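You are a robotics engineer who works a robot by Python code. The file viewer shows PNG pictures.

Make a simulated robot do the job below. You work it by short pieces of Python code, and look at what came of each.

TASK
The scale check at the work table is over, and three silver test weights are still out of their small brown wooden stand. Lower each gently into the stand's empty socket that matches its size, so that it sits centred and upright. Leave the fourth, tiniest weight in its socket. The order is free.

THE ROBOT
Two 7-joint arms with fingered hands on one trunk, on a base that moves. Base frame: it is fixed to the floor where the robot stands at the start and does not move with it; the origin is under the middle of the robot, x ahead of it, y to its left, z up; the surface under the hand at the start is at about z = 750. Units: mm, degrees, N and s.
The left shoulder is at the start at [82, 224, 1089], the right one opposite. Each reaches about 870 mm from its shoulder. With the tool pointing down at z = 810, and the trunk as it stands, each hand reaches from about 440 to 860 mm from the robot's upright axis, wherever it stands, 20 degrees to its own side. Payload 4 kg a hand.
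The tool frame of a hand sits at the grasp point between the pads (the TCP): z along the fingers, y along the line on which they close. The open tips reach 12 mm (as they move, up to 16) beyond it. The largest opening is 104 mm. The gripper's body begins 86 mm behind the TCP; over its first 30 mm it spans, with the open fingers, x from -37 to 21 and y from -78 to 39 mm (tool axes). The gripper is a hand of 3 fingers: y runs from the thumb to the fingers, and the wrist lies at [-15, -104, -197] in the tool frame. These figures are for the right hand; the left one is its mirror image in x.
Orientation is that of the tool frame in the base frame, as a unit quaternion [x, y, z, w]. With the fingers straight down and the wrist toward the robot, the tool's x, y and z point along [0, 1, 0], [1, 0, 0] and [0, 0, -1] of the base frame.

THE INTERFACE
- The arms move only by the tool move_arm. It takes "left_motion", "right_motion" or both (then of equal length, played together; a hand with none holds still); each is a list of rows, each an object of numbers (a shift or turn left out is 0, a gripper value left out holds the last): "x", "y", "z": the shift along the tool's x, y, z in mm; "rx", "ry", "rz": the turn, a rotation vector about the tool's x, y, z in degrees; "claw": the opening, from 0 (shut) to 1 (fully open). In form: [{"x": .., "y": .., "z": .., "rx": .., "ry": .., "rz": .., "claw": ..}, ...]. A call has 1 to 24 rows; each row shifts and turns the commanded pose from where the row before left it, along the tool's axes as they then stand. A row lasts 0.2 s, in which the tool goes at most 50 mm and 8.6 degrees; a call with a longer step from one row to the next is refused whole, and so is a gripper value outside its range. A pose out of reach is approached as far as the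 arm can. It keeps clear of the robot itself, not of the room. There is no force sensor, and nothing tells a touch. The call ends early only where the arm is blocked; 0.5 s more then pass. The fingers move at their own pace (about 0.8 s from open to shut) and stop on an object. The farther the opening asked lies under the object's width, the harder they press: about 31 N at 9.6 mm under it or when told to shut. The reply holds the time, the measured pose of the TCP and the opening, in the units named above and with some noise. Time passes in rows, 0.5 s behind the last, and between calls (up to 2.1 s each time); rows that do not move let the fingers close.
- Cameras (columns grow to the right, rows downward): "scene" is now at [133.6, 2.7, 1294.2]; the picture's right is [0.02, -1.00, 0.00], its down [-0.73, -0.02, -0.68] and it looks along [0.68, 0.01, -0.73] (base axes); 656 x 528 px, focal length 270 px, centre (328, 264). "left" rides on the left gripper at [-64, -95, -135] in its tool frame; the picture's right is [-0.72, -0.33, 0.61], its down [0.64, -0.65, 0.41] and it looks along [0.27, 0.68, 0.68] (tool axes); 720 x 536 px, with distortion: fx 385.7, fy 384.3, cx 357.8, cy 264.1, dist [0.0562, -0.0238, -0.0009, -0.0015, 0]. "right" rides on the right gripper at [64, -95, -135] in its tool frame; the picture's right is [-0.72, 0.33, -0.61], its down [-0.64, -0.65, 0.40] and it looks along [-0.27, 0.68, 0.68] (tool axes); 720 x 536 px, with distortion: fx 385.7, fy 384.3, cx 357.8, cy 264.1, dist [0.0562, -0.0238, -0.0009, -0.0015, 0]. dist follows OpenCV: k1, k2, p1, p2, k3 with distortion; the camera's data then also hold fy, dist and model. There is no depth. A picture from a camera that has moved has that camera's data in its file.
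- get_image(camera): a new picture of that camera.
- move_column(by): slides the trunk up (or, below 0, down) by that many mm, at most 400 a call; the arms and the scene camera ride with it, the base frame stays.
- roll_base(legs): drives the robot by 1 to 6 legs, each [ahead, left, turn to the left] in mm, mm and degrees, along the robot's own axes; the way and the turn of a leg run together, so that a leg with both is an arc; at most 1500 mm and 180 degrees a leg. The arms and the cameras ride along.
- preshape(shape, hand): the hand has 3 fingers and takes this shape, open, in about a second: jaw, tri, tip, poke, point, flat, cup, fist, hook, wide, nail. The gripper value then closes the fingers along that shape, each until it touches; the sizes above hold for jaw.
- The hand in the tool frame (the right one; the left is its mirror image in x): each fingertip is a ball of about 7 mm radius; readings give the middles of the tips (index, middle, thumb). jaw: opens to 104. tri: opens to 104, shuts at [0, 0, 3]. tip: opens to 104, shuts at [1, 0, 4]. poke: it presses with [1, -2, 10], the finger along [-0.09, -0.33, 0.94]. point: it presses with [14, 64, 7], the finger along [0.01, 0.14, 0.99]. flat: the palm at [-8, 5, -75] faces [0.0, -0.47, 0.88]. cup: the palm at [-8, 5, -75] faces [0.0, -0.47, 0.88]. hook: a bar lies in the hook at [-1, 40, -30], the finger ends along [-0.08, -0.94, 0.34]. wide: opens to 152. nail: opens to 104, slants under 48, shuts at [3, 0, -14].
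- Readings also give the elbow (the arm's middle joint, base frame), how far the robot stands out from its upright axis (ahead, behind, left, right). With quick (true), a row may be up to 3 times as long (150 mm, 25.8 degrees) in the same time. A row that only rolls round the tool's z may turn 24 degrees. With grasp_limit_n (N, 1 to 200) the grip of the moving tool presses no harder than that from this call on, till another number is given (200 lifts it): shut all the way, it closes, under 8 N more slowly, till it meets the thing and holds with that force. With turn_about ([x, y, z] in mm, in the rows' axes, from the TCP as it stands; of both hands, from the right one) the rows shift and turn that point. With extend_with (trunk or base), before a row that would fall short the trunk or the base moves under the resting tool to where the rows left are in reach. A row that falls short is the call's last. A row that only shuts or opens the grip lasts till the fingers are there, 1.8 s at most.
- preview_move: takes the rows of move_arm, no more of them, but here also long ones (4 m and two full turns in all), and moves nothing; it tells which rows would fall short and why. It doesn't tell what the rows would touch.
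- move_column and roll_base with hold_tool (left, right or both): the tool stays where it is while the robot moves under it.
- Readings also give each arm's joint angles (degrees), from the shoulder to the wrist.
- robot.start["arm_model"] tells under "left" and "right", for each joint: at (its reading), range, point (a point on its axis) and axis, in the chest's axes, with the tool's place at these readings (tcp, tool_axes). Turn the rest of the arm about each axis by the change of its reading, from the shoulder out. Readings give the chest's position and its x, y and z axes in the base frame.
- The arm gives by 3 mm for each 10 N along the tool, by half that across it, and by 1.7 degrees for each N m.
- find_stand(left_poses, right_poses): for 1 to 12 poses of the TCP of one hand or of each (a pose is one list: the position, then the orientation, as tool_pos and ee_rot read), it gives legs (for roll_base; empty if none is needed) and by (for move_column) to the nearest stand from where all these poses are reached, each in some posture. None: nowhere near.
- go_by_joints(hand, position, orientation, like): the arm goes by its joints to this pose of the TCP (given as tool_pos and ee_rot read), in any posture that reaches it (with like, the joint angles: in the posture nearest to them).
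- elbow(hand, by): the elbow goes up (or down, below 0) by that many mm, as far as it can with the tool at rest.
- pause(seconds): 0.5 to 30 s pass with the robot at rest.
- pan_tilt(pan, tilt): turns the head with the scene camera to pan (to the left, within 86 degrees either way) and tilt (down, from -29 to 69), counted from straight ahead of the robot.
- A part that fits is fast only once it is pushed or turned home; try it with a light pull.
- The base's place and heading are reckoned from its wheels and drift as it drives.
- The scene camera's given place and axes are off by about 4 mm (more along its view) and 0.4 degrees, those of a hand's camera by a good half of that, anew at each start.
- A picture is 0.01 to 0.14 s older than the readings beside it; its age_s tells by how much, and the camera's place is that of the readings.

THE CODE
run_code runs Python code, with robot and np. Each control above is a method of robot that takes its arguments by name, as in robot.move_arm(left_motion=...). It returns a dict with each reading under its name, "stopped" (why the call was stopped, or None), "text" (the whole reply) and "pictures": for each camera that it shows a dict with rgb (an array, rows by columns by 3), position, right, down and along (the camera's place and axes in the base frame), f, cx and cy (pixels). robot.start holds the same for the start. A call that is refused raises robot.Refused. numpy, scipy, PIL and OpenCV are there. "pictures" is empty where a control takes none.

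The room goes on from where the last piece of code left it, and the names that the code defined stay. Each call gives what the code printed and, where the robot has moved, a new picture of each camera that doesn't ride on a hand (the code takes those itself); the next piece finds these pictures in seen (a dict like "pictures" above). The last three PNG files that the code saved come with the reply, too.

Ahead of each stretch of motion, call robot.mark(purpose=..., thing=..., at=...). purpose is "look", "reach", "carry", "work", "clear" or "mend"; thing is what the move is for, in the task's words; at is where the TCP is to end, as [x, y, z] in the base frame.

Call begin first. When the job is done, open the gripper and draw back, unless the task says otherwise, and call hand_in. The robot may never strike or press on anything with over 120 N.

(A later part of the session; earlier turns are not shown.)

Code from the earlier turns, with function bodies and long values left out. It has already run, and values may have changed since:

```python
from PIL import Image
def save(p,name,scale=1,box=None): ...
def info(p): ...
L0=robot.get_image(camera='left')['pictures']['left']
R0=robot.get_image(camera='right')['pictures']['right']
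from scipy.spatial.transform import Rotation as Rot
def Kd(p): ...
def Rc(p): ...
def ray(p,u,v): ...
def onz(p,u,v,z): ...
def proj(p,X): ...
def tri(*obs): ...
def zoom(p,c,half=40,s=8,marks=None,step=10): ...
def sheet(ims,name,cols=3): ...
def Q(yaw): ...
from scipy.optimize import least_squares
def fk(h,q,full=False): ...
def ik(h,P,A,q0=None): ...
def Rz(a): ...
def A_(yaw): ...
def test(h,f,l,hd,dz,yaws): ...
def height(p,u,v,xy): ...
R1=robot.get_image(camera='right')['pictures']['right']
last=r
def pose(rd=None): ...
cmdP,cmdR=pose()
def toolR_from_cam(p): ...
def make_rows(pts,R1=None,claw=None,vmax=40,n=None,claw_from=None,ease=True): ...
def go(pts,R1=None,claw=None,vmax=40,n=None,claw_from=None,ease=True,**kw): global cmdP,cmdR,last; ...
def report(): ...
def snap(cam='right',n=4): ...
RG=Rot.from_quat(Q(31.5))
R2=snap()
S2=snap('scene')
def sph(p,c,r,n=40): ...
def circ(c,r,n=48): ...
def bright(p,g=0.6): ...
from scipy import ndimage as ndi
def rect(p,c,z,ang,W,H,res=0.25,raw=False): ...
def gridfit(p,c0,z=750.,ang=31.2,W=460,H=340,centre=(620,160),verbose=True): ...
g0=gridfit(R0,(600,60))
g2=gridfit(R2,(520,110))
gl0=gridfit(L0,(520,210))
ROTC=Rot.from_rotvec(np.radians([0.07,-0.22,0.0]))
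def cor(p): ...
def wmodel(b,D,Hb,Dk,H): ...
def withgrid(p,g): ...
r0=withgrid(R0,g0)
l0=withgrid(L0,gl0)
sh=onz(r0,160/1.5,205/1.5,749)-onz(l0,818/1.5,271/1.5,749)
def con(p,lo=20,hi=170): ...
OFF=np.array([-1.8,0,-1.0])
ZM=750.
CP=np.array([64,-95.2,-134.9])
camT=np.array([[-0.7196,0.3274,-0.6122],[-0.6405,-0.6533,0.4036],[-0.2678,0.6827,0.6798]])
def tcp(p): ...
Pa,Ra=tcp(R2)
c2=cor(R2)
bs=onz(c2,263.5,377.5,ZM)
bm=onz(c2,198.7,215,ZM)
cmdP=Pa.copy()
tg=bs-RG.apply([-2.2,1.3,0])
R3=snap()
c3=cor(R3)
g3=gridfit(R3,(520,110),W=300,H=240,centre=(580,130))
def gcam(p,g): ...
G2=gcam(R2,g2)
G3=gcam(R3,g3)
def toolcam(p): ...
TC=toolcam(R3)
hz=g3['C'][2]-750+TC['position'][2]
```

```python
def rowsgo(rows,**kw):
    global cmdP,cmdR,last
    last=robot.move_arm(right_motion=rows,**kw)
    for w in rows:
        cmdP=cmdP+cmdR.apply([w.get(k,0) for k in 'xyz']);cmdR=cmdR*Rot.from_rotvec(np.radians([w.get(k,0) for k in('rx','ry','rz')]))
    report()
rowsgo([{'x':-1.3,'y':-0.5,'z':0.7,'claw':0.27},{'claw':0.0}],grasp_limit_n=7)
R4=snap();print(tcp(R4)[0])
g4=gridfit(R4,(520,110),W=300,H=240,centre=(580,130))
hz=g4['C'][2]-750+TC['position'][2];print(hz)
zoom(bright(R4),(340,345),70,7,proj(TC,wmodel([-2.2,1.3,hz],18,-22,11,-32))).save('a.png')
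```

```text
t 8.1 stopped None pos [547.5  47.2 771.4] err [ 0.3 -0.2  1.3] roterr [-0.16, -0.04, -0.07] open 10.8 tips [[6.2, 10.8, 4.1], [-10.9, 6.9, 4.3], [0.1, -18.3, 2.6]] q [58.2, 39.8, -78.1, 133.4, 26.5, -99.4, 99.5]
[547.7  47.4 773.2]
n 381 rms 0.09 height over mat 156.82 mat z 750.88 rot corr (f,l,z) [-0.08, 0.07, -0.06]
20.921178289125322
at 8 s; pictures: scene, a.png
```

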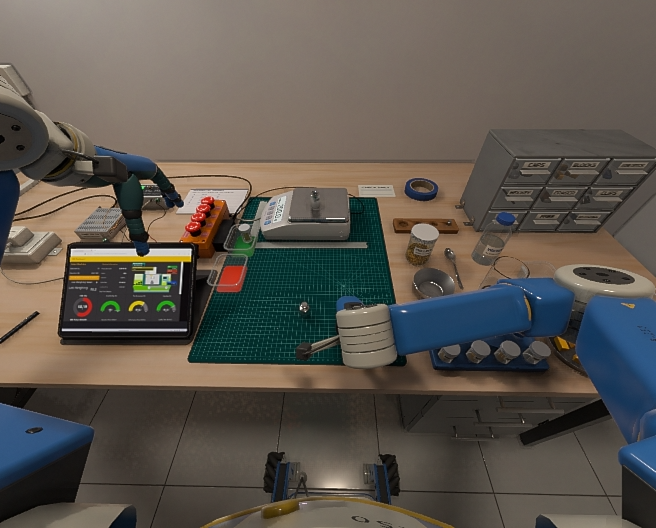

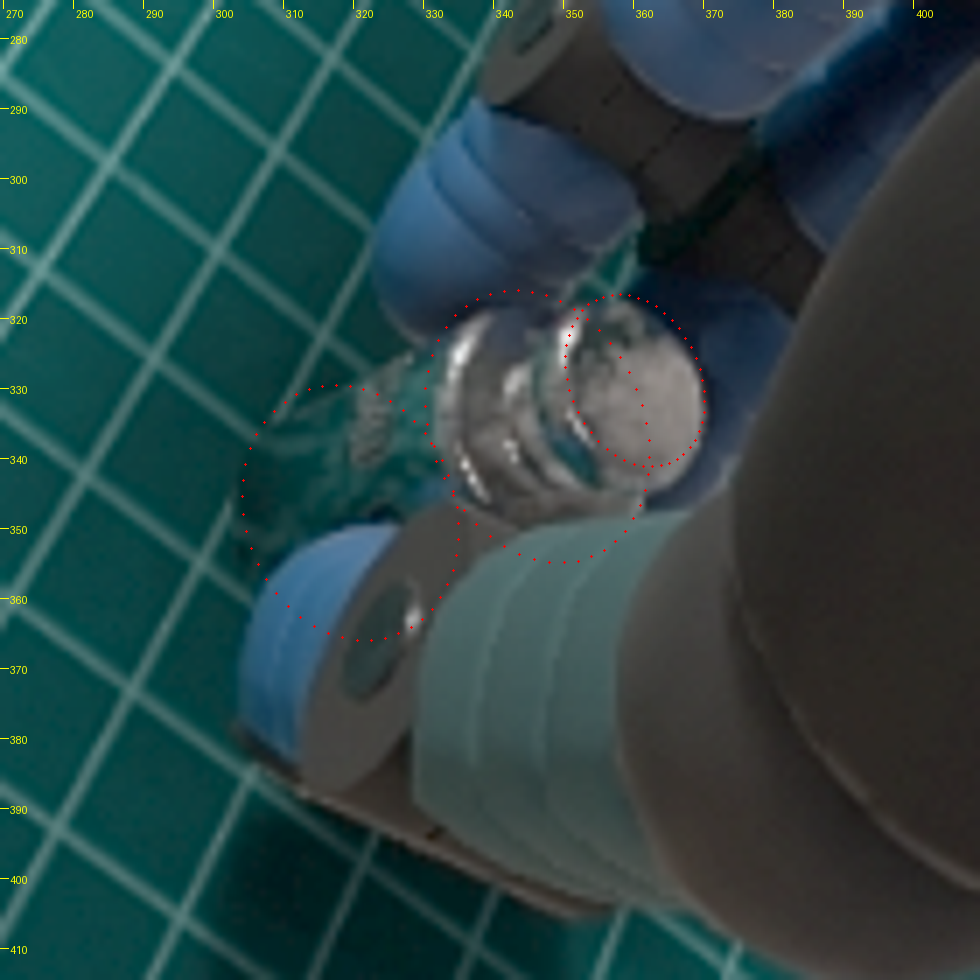

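```python
x=robot.get_image(camera='right');print({k:v for k,v in x.items() if k!='pictures'})
print(robot.preview_move(right_motion=[{'z':0}])['text'])
m=np.vstack([sph(TC,np.array(t),7) for t in last['right_fingertips']])
R4b=snap()
sheet([zoom(bright(R4b,.5),(340,345),64,7,m),zoom(bright(R3,.5),(340,345),64,7,np.vstack([sph(TC,np.array(t),7) for t in [[6.4, 24.8, 3.4], [-11.2, 25.8, 4.0], [0.1, -26.1, 3.0]]]))],'a.png',2)
save(R4b,'r.png',2)
```

```text
{'stopped': None, 'text': 'taken', 'taken': ''}
every row is in reach
right fingertips at the last pose, as now bent (base frame): [[553.0, 57.0, 767.0], [559.0, 41.0, 767.0], [532.0, 37.0, 768.0]]
at 8 s; pictures: scene, a.png, r.png
```

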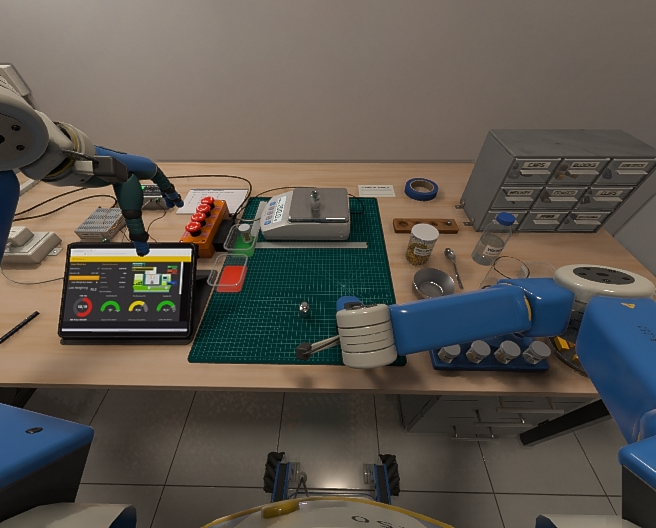

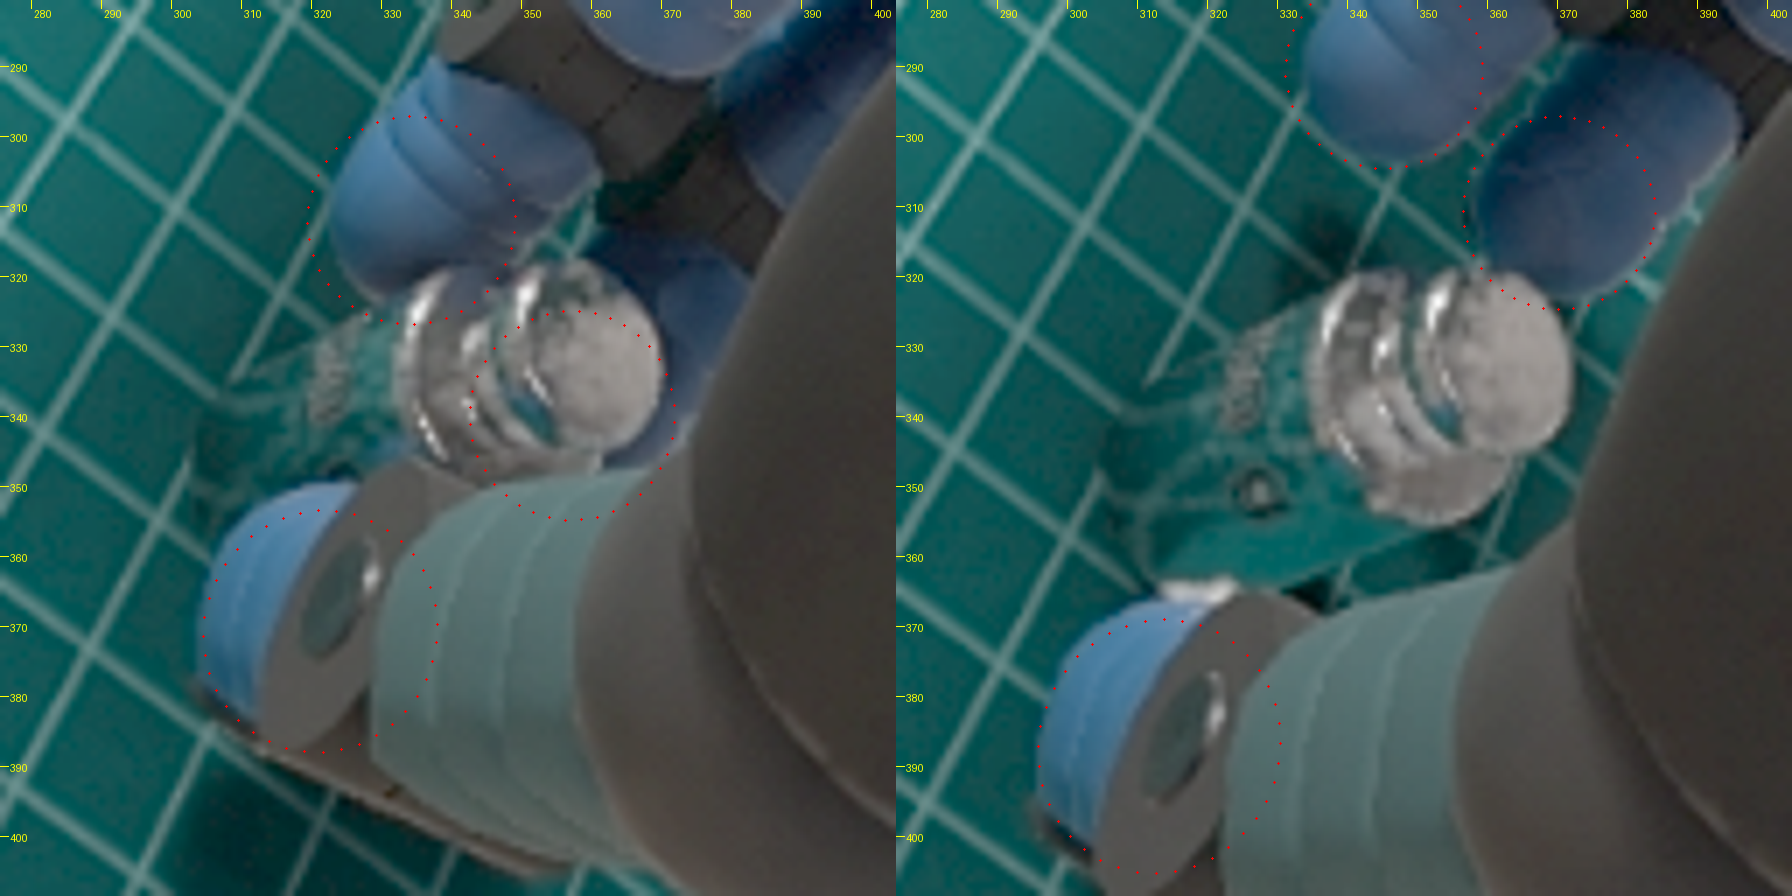

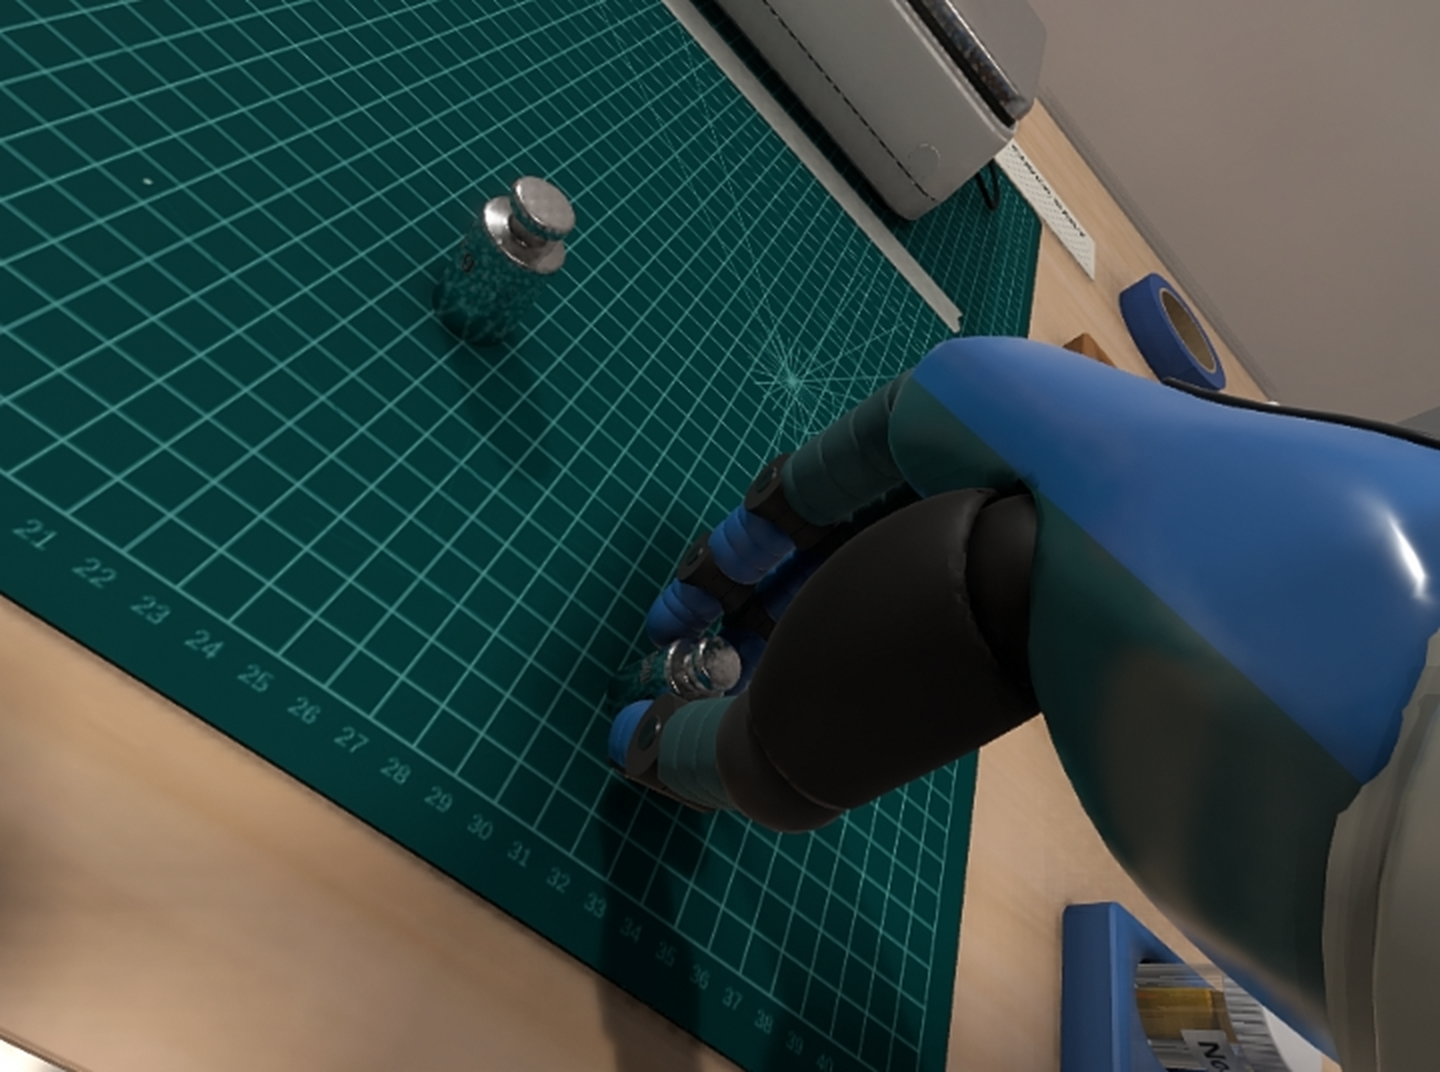

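```python
# sockets in the present frame (drift applied)
dsh=onz(cor(R1),222.5/1.5,461/1.5,750)-onz(cor(R0),160/1.5,205/1.5,750)
for nm,u,v in [('s1',446,65.5),('s2',458.5,40.5),('s3',470,17.5)]: print(nm,onz(l0,u,v,765)+dsh)
robot.mark(purpose='carry',thing='small silver test weight',at=[1015,5,778])
go([cmdP+[0,0,30]],vmax=12)
R5=snap();print(tcp(R5)[0])
sheet([zoom(bright(R4b,.5),(340,345),64,7),zoom(bright(R5,.5),(340,345),64,7)],'a.png',2)
```

```text
s1 [966.8  85.4 765. ]
s2 [992.   44.4 765. ]
s3 [1015.4    6.2  765. ]
t 9.7 stopped None pos [547.8  47.6 801.7] err [0.6 0.2 1.6] roterr [-0.16, -0.04, 0.09] open 8.9 tips [[6.2, 10.8, 4.1], [-11.2, 7.9, 4.3], [-0.9, -14.7, 3.3]] q [60.1, 40.2, -74.1, 135.7, 31.1, -102.4, 98.7]
[548.9  47.6 802.4]
at 10 s; pictures: scene, a.png
```

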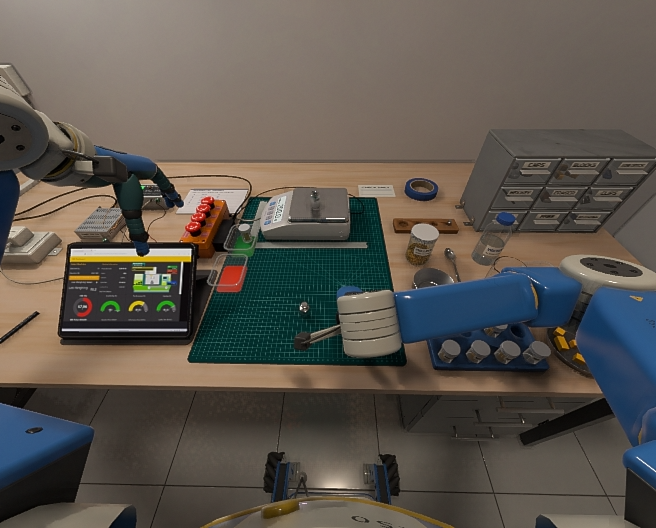

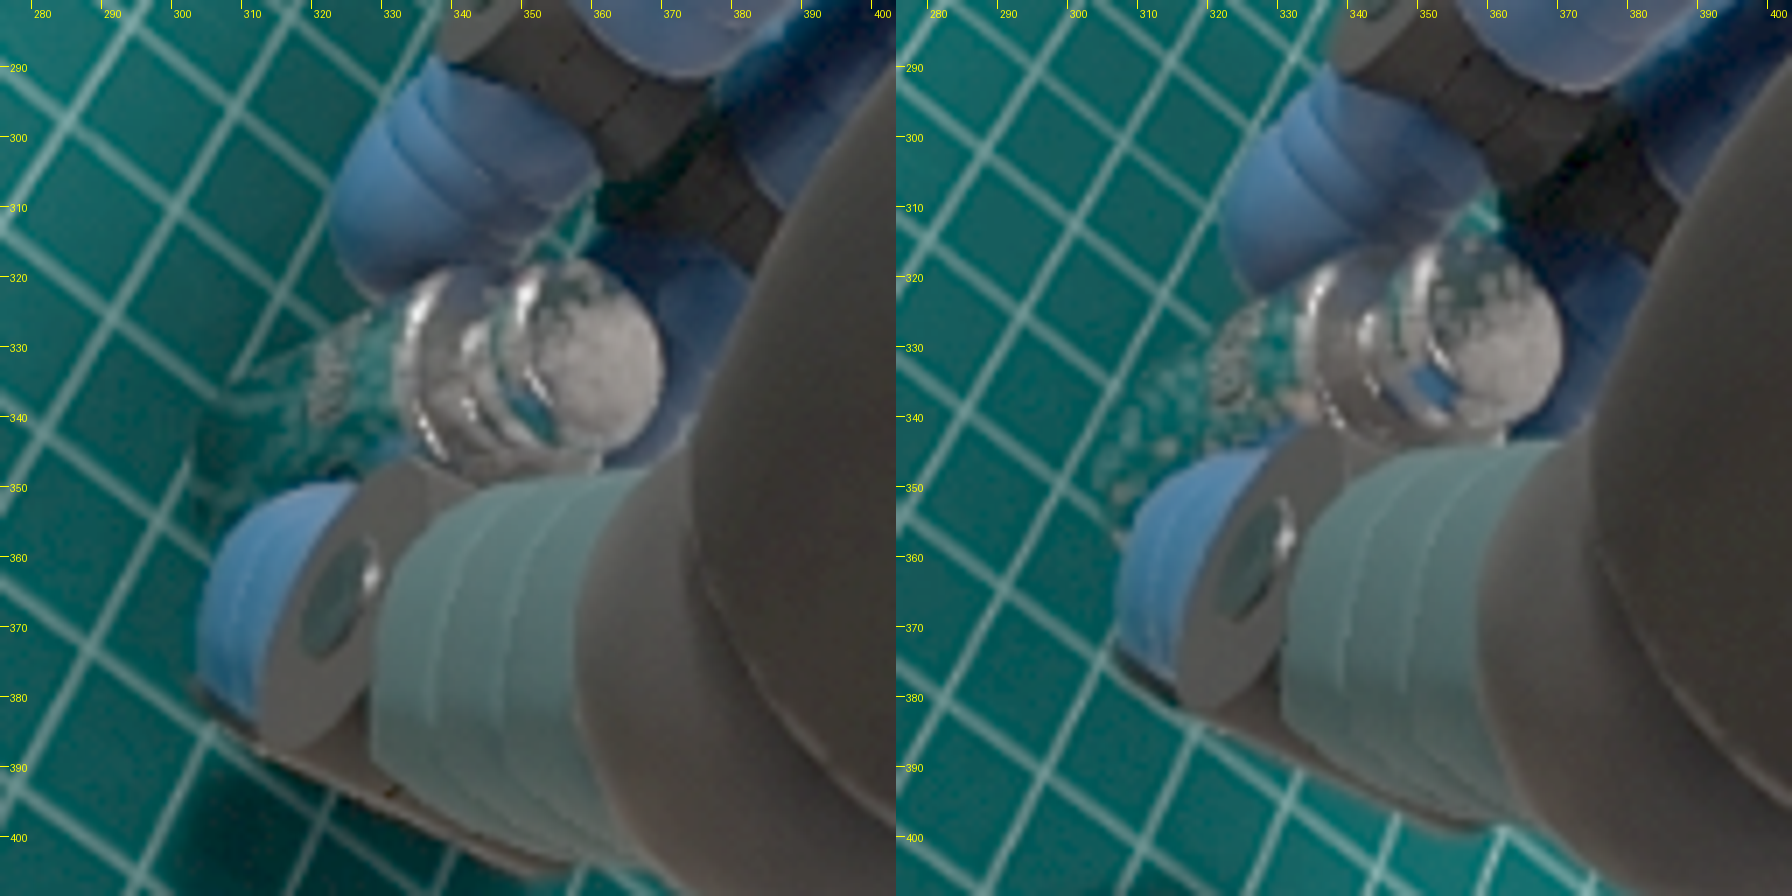

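```python
tg=np.array([1015.4,6.2,832])-RG.apply([-2.2,0.3,0])
pts=[[600,43,880],[780,27,900],[985,9,895],tg]
rows,_,_,path=make_rows(pts,vmax=45);print(path)
print(robot.preview_move(right_motion=rows)['text'])
```

```text
[[ 554.1   46.8  810.5]
 [ 575.3   45.   841. ]
 [ 609.3   42.1  869.4]
 [ 651.4   38.4  883.7]
 [ 695.4   34.5  890.6]
 [ 739.7   30.6  894.5]
 [ 784.2   26.7  896.9]
 [ 828.8   22.7  897.9]
 [ 873.3   18.8  897.7]
 [ 917.8   14.9  895.5]
 [ 961.7   11.2  888.1]
 [ 998.     8.6  863.9]
 [1010.3    8.1  840.1]
 [1014.     7.9  832. ]]
every row is in reach
right fingertips at the last pose, as now bent (base frame): [[1020.0, 18.0, 830.0], [1026.0, 2.0, 830.0], [1001.0, -1.0, 831.0]]
at 10 s; pictures: scene
```

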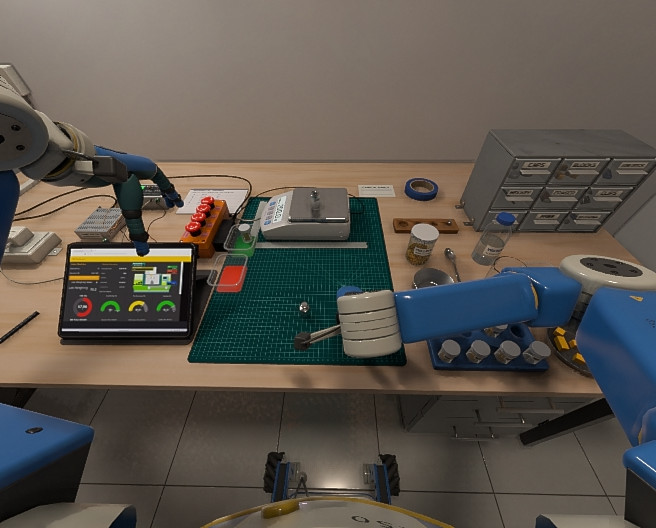

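```python
go(pts,vmax=45)
R6=snap();print(tcp(R6)[0]);save(R6,'r.png',2)
zoom(bright(R6,.7),(290,360),90,6).save('a.png')
```

```text
t 13.6 stopped None pos [1013.2    6.9  832.5] err [-0.8 -1.   0.5] roterr [-0.1, 0.06, 0.09] open 0.2 tips [[5.5, 4.5, 4.4], [-11.3, 1.4, 2.8], [0.3, -5.1, 2.0]] q [66.5, 45.9, -55.3, 51.4, 64.8, -53.8, 19.6]
[1013.3    7.2  834.2]
at 14 s; pictures: scene, r.png, a.png
```

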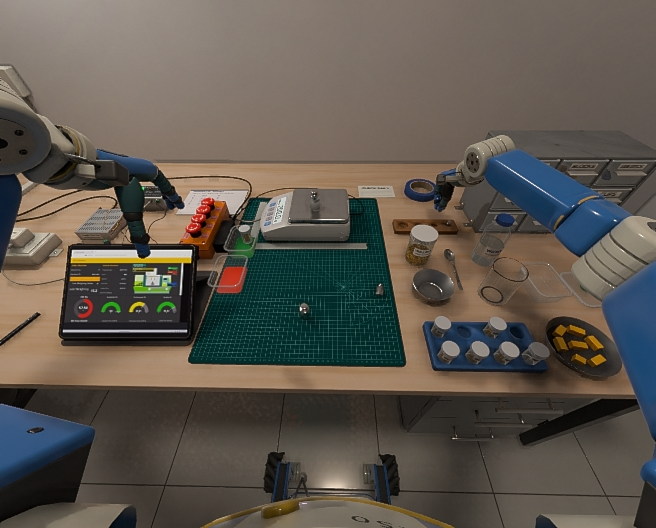

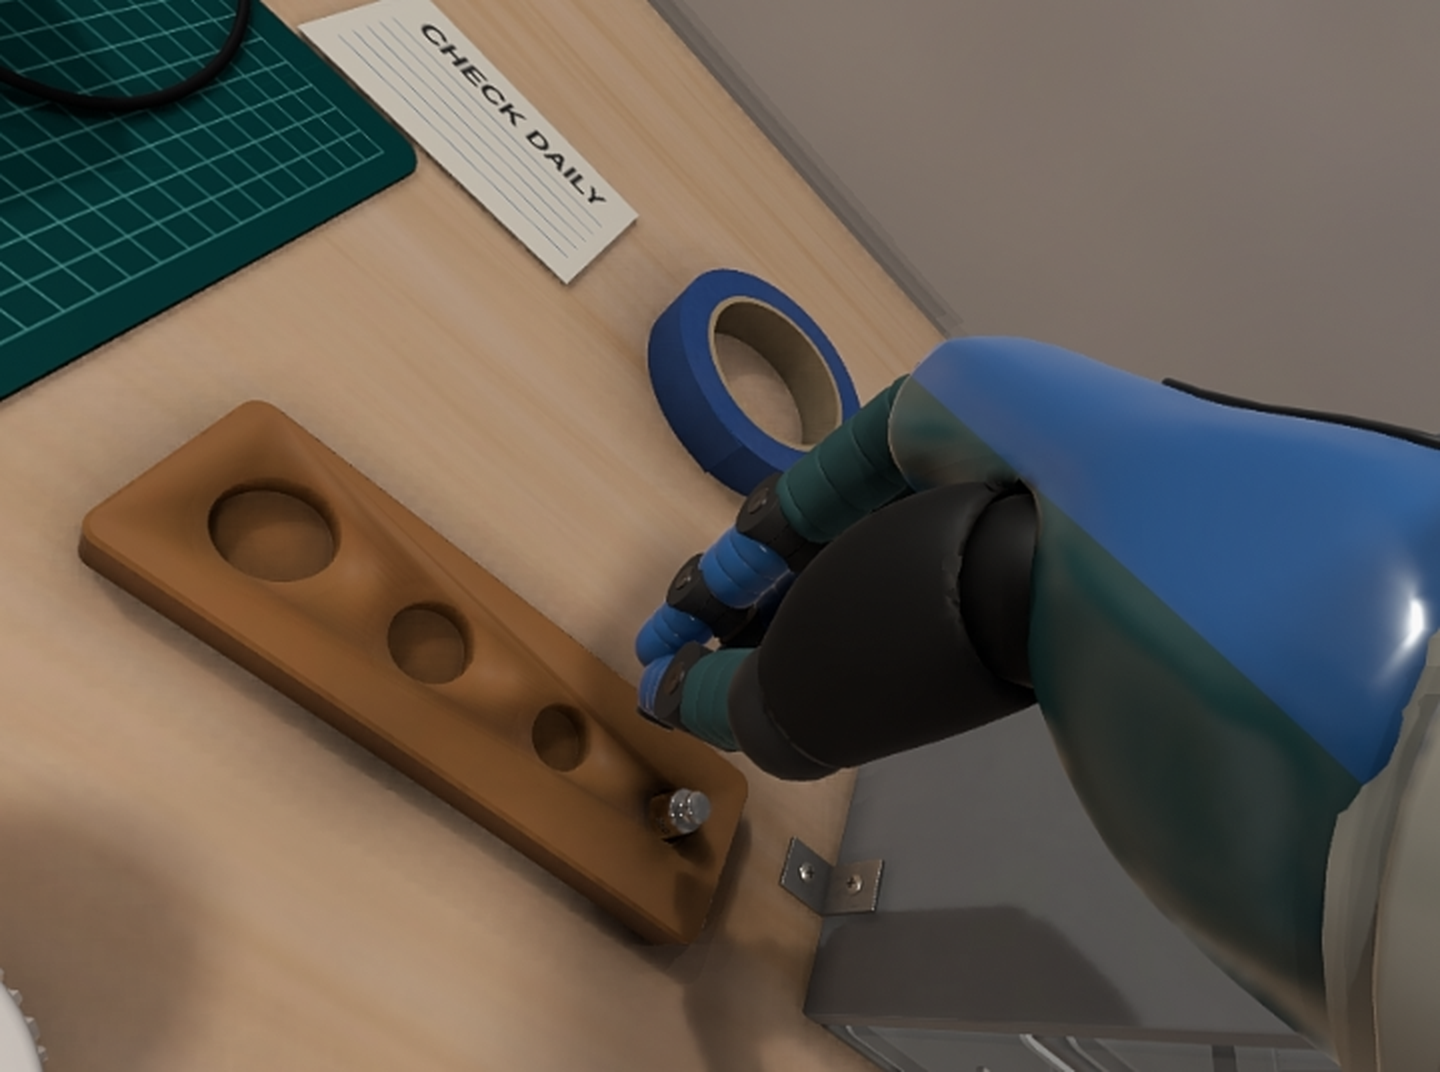

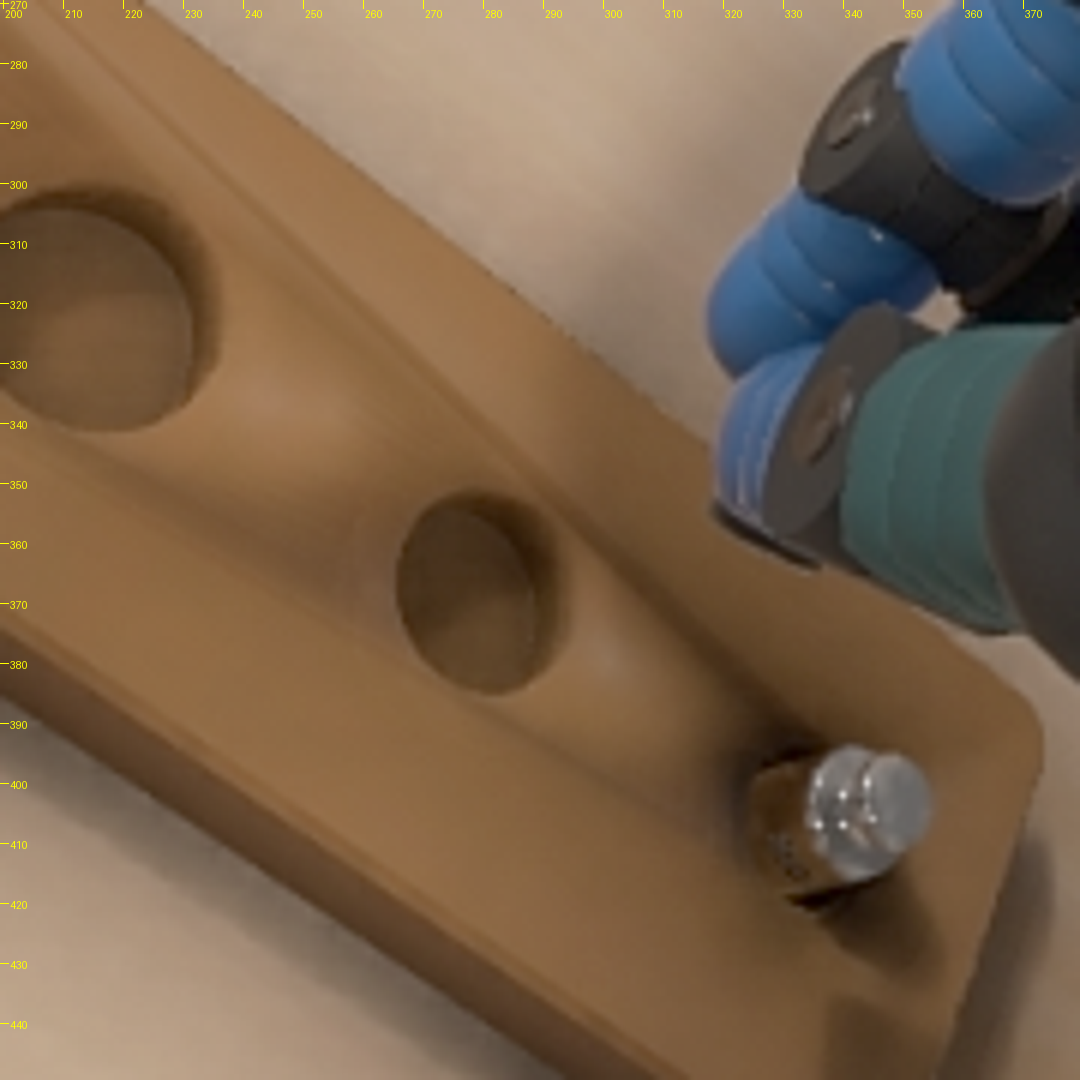

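```python
S3=snap('scene',8);L3=snap('left',4)
sheet([zoom(bright(S3),(380,290),20,20),zoom(bright(S3),(304,309),20,20)],'a.png',2)
save(S3,'s.png',4,(330,190,620,390))
print(onz(S3,380,290,760),onz(S3,343,286,750), onz(S3,304,313,750))
print(last['text'])
```

```text
[713.4  40.6 760. ] [681.4 128.5 750. ] [561.4 165.  750. ]
clock: 13.6
left_tool_pos: [440.0, 334.3, 1020.9]
left_ee_rot: [0.489, 0.872, 0.0, 0.0]
left_opening: 103.9
left_shape: jaw
left_fingertips: [[-6.7, 58.2, 3.2], [11.6, 58.5, 4.3], [-0.1, -58.9, 2.8]]
left_joint angles: [35.6, 57.5, 5.0, 132.4, 62.7, -114.5, 43.9]
left_elbow: [146.1, 391.5, 983.4]
right_tool_pos: [1013.2, 6.9, 832.5]
right_ee_rot: [0.488, 0.873, -0.001, 0.0]
right_opening: 0.2
right_shape: jaw
right_fingertips: [[5.5, 4.5, 4.4], [-11.3, 1.4, 2.8], [0.3, -5.1, 2.0]]
right_joint angles: [66.5, 45.9, -55.3, 51.4, 64.8, -53.8, 19.6]
right_elbow: [693.5, -276.3, 1044.6]
right joints allow a turn about the tool's z of: [60.0, -30.0]
trunk travel left (down, up): [-500.0, 440.0]
robot x, y, heading: [181.9, -142.3, 31.6]
stands out: [832.0, 334.0, 558.0, 446.0]
chest position: [184.6, -142.0, 1089.5]
chest axes: [[0.8531, 0.5217, -0.0029], [-0.5217, 0.8531, -0.0002], [0.0023, 0.0017, 1.0]]
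head pan, tilt: [1.3, 47.0]
at 14 s; pictures: a.png, s.png
```

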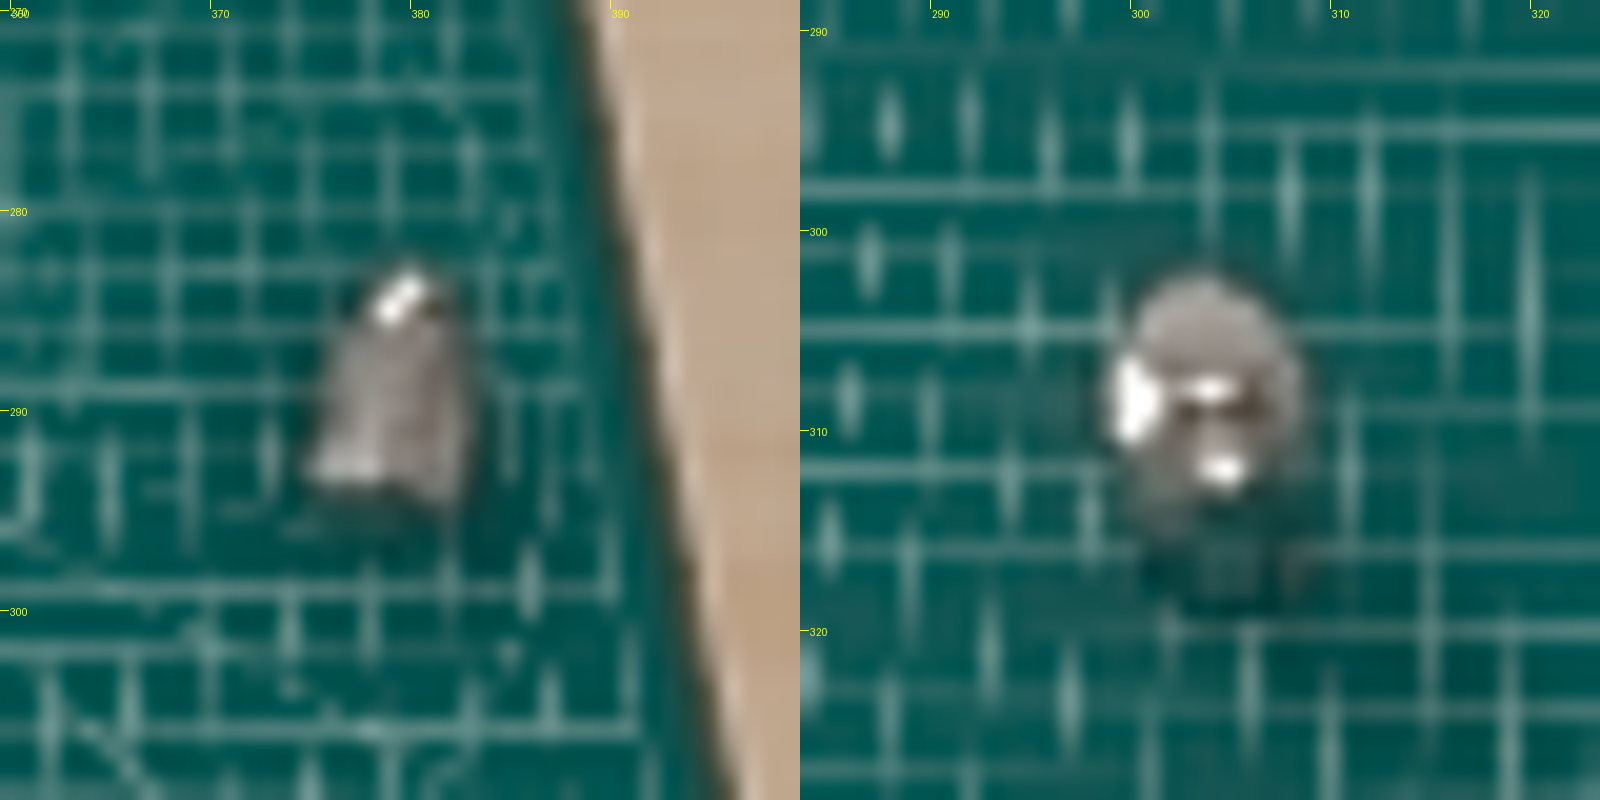

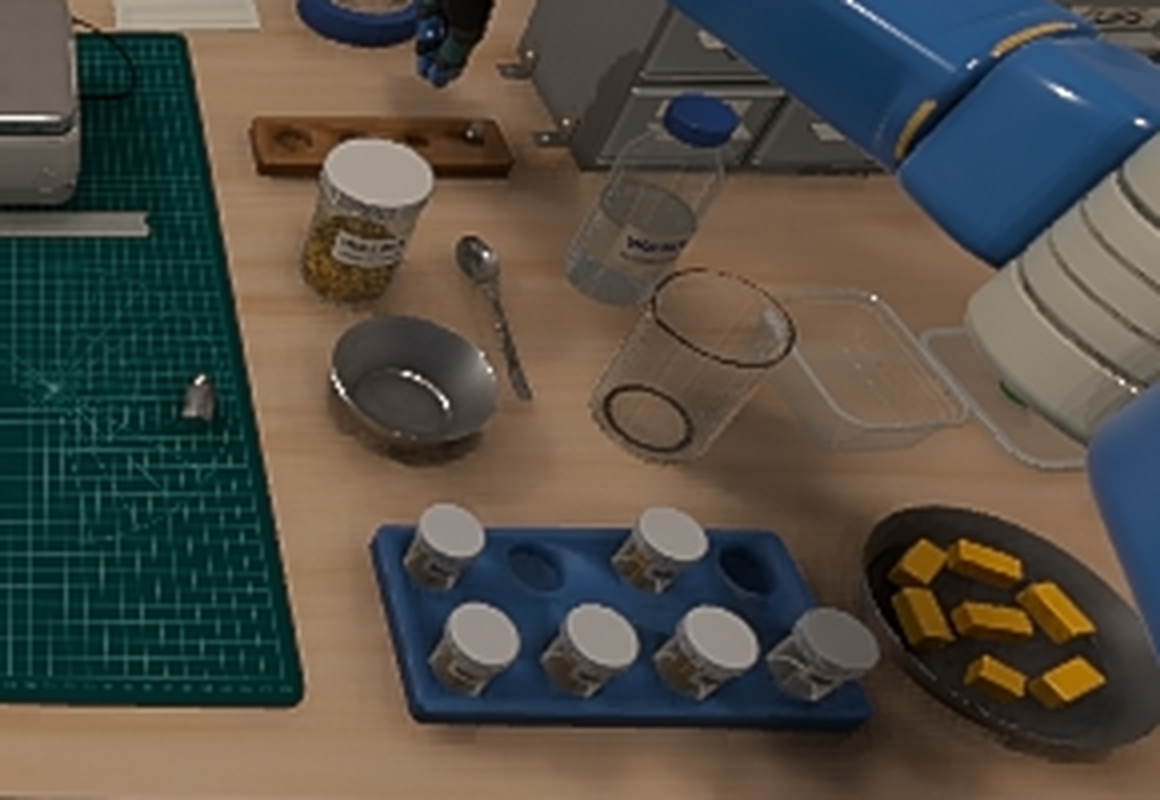

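```python
c6=cor(R6)
print(onz(c6,60,60,750))
g6=gridfit(R6,onz(c6,70,100,750)[:2],W=140,H=200,centre=onz(c6,70,80,750)[:2])
for nm,u,v in [('s1',136.5,265),('s2',214.5,321),('s3',279.5,368.3),('s4',335,407)]: print(nm,onz(c6,u,v,766))
sheet([zoom(con(R6,10,120),(137,265),42,8),zoom(con(R6,10,120),(214,321),28,12),zoom(con(R6,10,120),(279,368),24,14),Image.fromarray(rect(con(R6,10,150),(1003,25),766,31.2,200,70,0.3))],'a.png',2)
```

```text
[981.8 225.1 750. ]
n 68 rms 0.04 height over mat 218.59 mat z 750.31 rot corr (f,l,z) [-0.17, 0.14, -0.04]
s1 [969.8  84.2 766. ]
s2 [994.7  43.7 766. ]
s3 [1018.6    4.8  766. ]
s4 [1042.1  -31.4  766. ]
at 14 s; pictures: a.png
```

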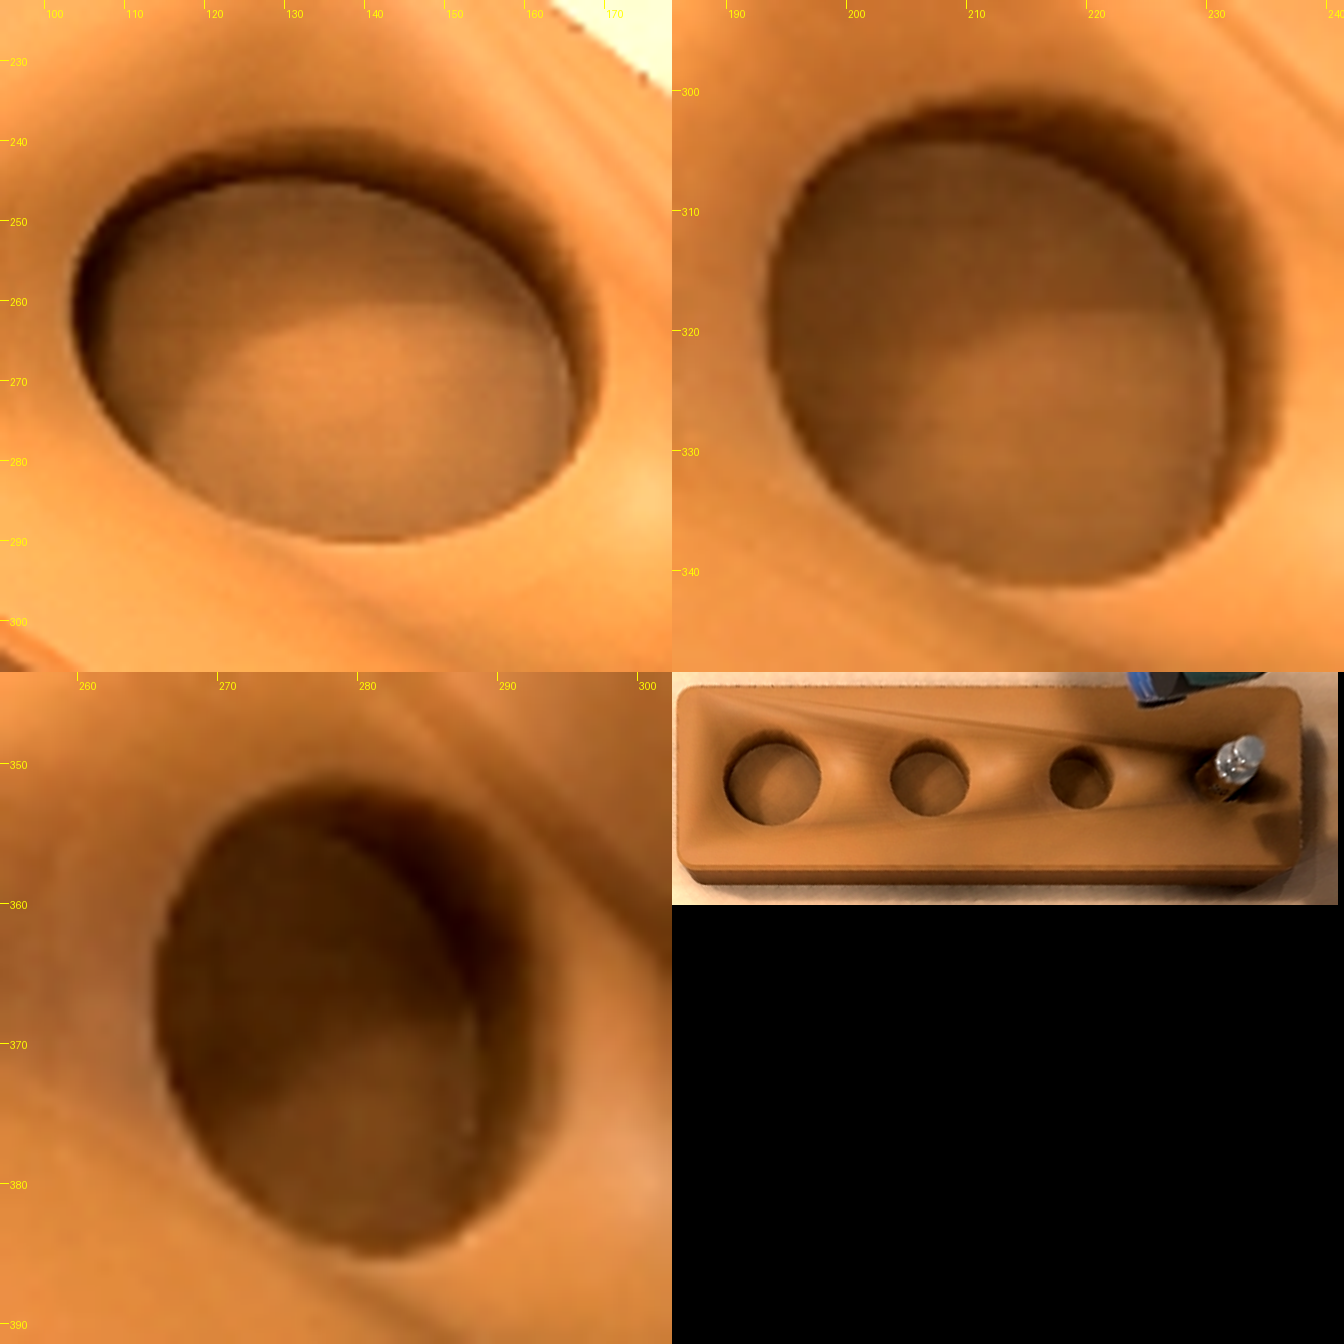

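```python
def gray(p): return np.asarray(p['rgb'],float)@[.5,.35,.15]
def edgepts(p,c,r,angs,sign,span=1.6,chan=None):
    g=gray(p) if chan is None else chan
    out=[];rr=np.arange(r-span,r+span,0.04)
    for a in np.radians(angs):
        X=np.array(c)+np.outer(rr,[np.cos(a),np.sin(a),0]);uv=proj(p,X)
        val=ndi.map_coordinates(g,[uv[:,1],uv[:,0]],order=3);d=np.gradient(ndi.gaussian_filter1d(val,4,mode='nearest'))*sign
        i=np.argmax(d[3:-3])+3;out.append(np.r_[X[i],d[i]])
    return np.array(out)
def fitc(E,r=None):
    x0=np.r_[E[:,:2].mean(0),10.] 
    A=np.c_[2*E[:,:2],np.ones(len(E))];s=np.linalg.lstsq(A,(E[:,:2]**2).sum(1),rcond=None)[0];x0=np.r_[s[:2],np.sqrt(s[2]+s[0]**2+s[1]**2)]
    f=lambda x:np.linalg.norm(E[:,:2]-x[:2],axis=1)-(x[2] if r is None else r)
    s=least_squares(f,x0,loss='soft_l1',f_scale=0.1);return s.x,f(s.x).std()
def camdir(p,c): d=np.array(p['position'])[:2]-np.array(c)[:2];return np.degrees(np.arctan2(d[1],d[0]))
SK={}
for nm,c,r in [('s1',[969.8,84.2,766],14.5),('s2',[994.7,43.7,766],11.7),('s3',[1018.6,4.8,766],9.5)]:
    a0=camdir(c6,c)
    E=edgepts(c6,c,r,a0+np.arange(-80,81,4),+1);x,sd=fitc(E)
    print(nm,'near rim',np.round(x,2).tolist(),round(sd,2))
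    E2=edgepts(c6,c,r,a0+np.arange(100,261,4),+1);x2,sd=fitc(np.vstack([E,E2]));print('   all',np.round(x2,2).tolist(),round(sd,2))
    for dep in (5,6,7):
        cc=[x[0],x[1],766-dep];F=edgepts(c6,cc,r,a0+np.arange(115,246,4),-1,span=1.3);xf,sd=fitc(F,x[2]);print('   floor',dep,np.round(xf[:2]-x[:2],2).tolist(),round(sd,2))
    SK[nm]=x
```

```text
s1 near rim [971.33, 84.91, 14.96] 0.06
   all [970.95, 84.51, 14.54] 0.23
   floor 5 [-1.23, -1.32] 0.97
   floor 6 [-1.31, -1.29] 0.19
   floor 7 [-1.1, -1.14] 0.09
s2 near rim [996.23, 43.99, 12.26] 0.07
   all [995.62, 43.72, 11.72] 0.3
   floor 5 [-1.85, -0.51] 0.91
   floor 6 [-1.81, -0.63] 0.17
   floor 7 [-1.52, -0.52] 0.09
s3 near rim [1020.05, 4.7, 10.05] 0.07
   all [1019.4, 4.71, 9.54] 0.54
   floor 5 [-1.91, 0.12] 0.45
   floor 6 [-1.9, 0.06] 0.37
   floor 7 [-1.67, 0.02] 0.13
at 14 s; pictures: none, as the robot has not moved
```

```python
ims=[]
for nm,r in [('s1',15),('s2',12),('s3',10)]:
    c=[SK[nm][0],SK[nm][1],766];a0=camdir(c6,c)
    E=edgepts(c6,c,r,a0+np.arange(-85,86,4),+1,span=1.2);x,sd=fitc(E);xr,_=fitc(E,r);print(nm,np.round(x,2).tolist(),np.round(xr[:2],2).tolist(),round(sd,2))
    SK[nm]=np.r_[xr[:2],r]
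    for dep in (8,9,10):
        cc=[xr[0],xr[1],766-dep];F=edgepts(c6,cc,r,a0+np.arange(115,246,4),-1,span=1.3);xf,sd=fitc(F,r);xg,_=fitc(F);print('   floor',dep,np.round(xf[:2]-xr[:2],2).tolist(),round(sd,2),'free',np.round(xg-SK[nm],2).tolist())
    uv=proj(c6,c)[0];ims.append(zoom(con(R6,10,120),uv,38,8,proj(c6,np.vstack([circ([*xr[:2],766],r),circ([*xr[:2],757],r)]))))
sheet(ims,'a.png',3)
```

```text
s1 [971.3, 84.88, 14.94] [971.36, 84.94] 0.07
   floor 8 [-0.77, -0.79] 0.09 free [-0.43, -0.46, -0.41]
   floor 9 [-0.41, -0.44] 0.08 free [-0.22, -0.26, -0.21]
   floor 10 [0.0, -0.03] 0.07 free [0.08, 0.06, -0.1]
s2 [996.12, 43.95, 12.17] [995.92, 43.89] 0.08
   floor 8 [-0.42, -0.15] 0.06 free [-0.38, -0.13, -0.03]
   floor 9 [0.09, 0.03] 0.06 free [0.03, 0.0, 0.06]
   floor 10 [0.62, 0.2] 0.09 free [0.46, 0.14, 0.14]
s3 [1019.93, 4.7, 9.95] [1019.98, 4.7] 0.07
   floor 8 [-0.97, -0.04] 0.15 free [-1.04, -0.04, 0.06]
   floor 9 [-0.38, -0.03] 0.17 free [-0.31, -0.03, -0.07]
   floor 10 [0.24, -0.08] 0.27 free [0.33, -0.07, -0.07]
at 14 s; pictures: a.png
```

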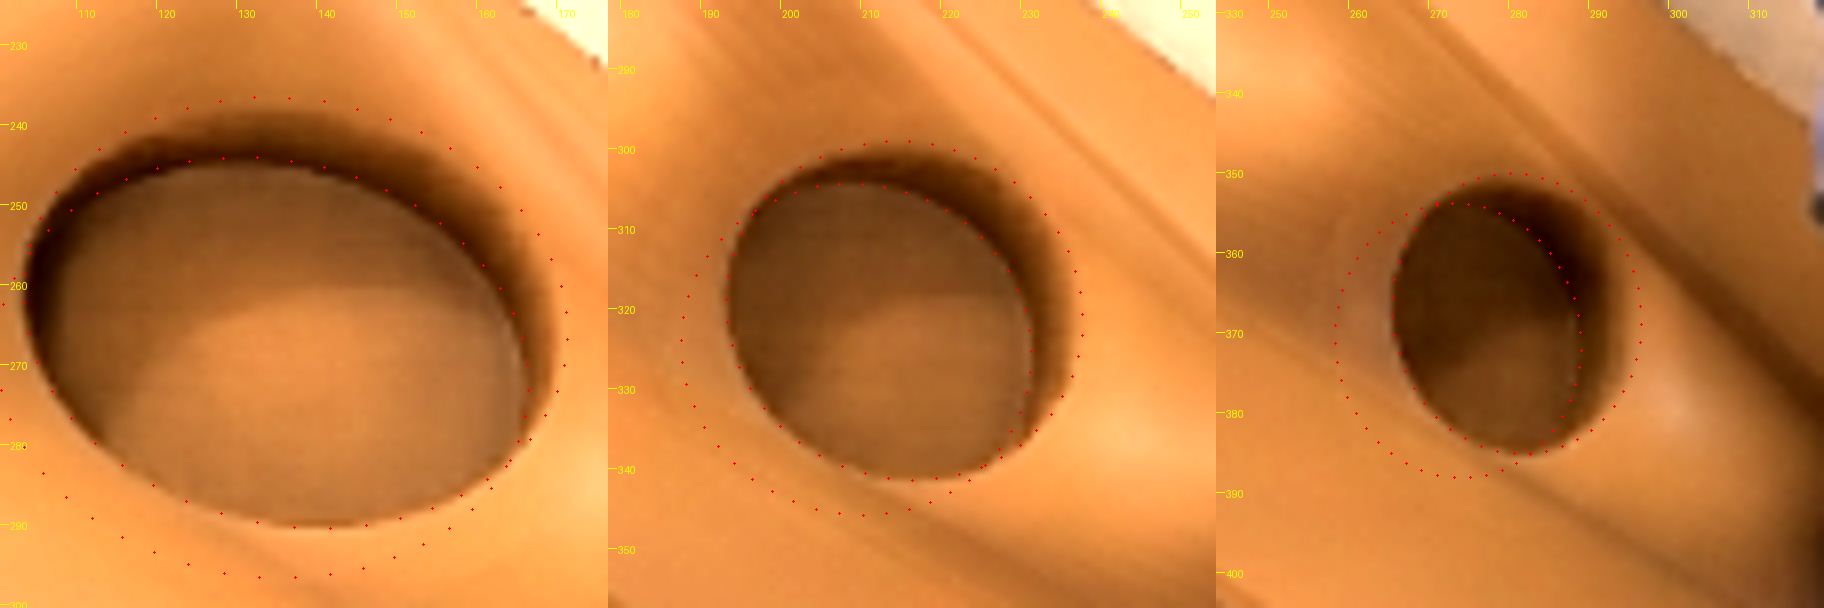

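```python
tg=bm-RG.apply([-2.0,1.0,0]);tg[2]=822
pts=[[985,17,895],[800,78,905],[590,147,870],tg]
rows,_,_,path=make_rows(pts,claw=0.42,claw_from=0.1,vmax=48);print(path)
print(robot.preview_move(right_motion=rows)['text'])
robot.mark(purpose='reach',thing='middle silver test weight',at=[float(tg[0]),float(tg[1]),773])
go(pts,claw=0.42,claw_from=0.1,vmax=48)
R7=snap();print(tcp(R7)[0]);save(R7,'r.png',2)
c7=cor(R7)
g7=gridfit(R7,(560,230),W=300,H=240,centre=(600,210))
zoom(bright(R7),(290,360),50,9,proj(c7,wmodel(bm,22,28.5,14,39.5))).save('a.png')
```

```text
[[1008.8    9.5  843.2]
 [ 989.6   15.6  874.5]
 [ 951.    28.2  892.5]
 [ 908.8   42.1  898.9]
 [ 866.2   56.2  901. ]
 [ 823.5   70.2  900.7]
 [ 780.9   84.3  898.2]
 [ 738.4   98.2  893.9]
 [ 696.1  112.1  887.7]
 [ 654.1  125.9  879.8]
 [ 612.8  139.6  868.8]
 [ 575.   152.2  848.7]
 [ 557.7  158.   828.9]
 [ 552.3  159.9  822. ]]
every row is in reach
right fingertips at the last pose, as now bent (base frame): [[552.0, 166.0, 819.0], [560.0, 151.0, 820.0], [548.0, 156.0, 821.0]]
t 17.6 stopped None pos [553.7 158.2 823.9] err [ 1.4 -1.7  1.9] roterr [-0.2, 0.11, -0.17] open 42.3 tips [[5.7, 29.5, 3.5], [-11.0, 29.6, 3.8], [-0.1, -29.9, 3.1]] q [67.9, 25.3, -71.0, 114.7, 35.2, -100.0, 93.9]
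[554.7 159.1 825. ]
n 449 rms 0.09 height over mat 209.74 mat z 749.96 rot corr (f,l,z) [-0.14, 0.04, 0.02]
at 18 s; pictures: scene, r.png, a.png
```

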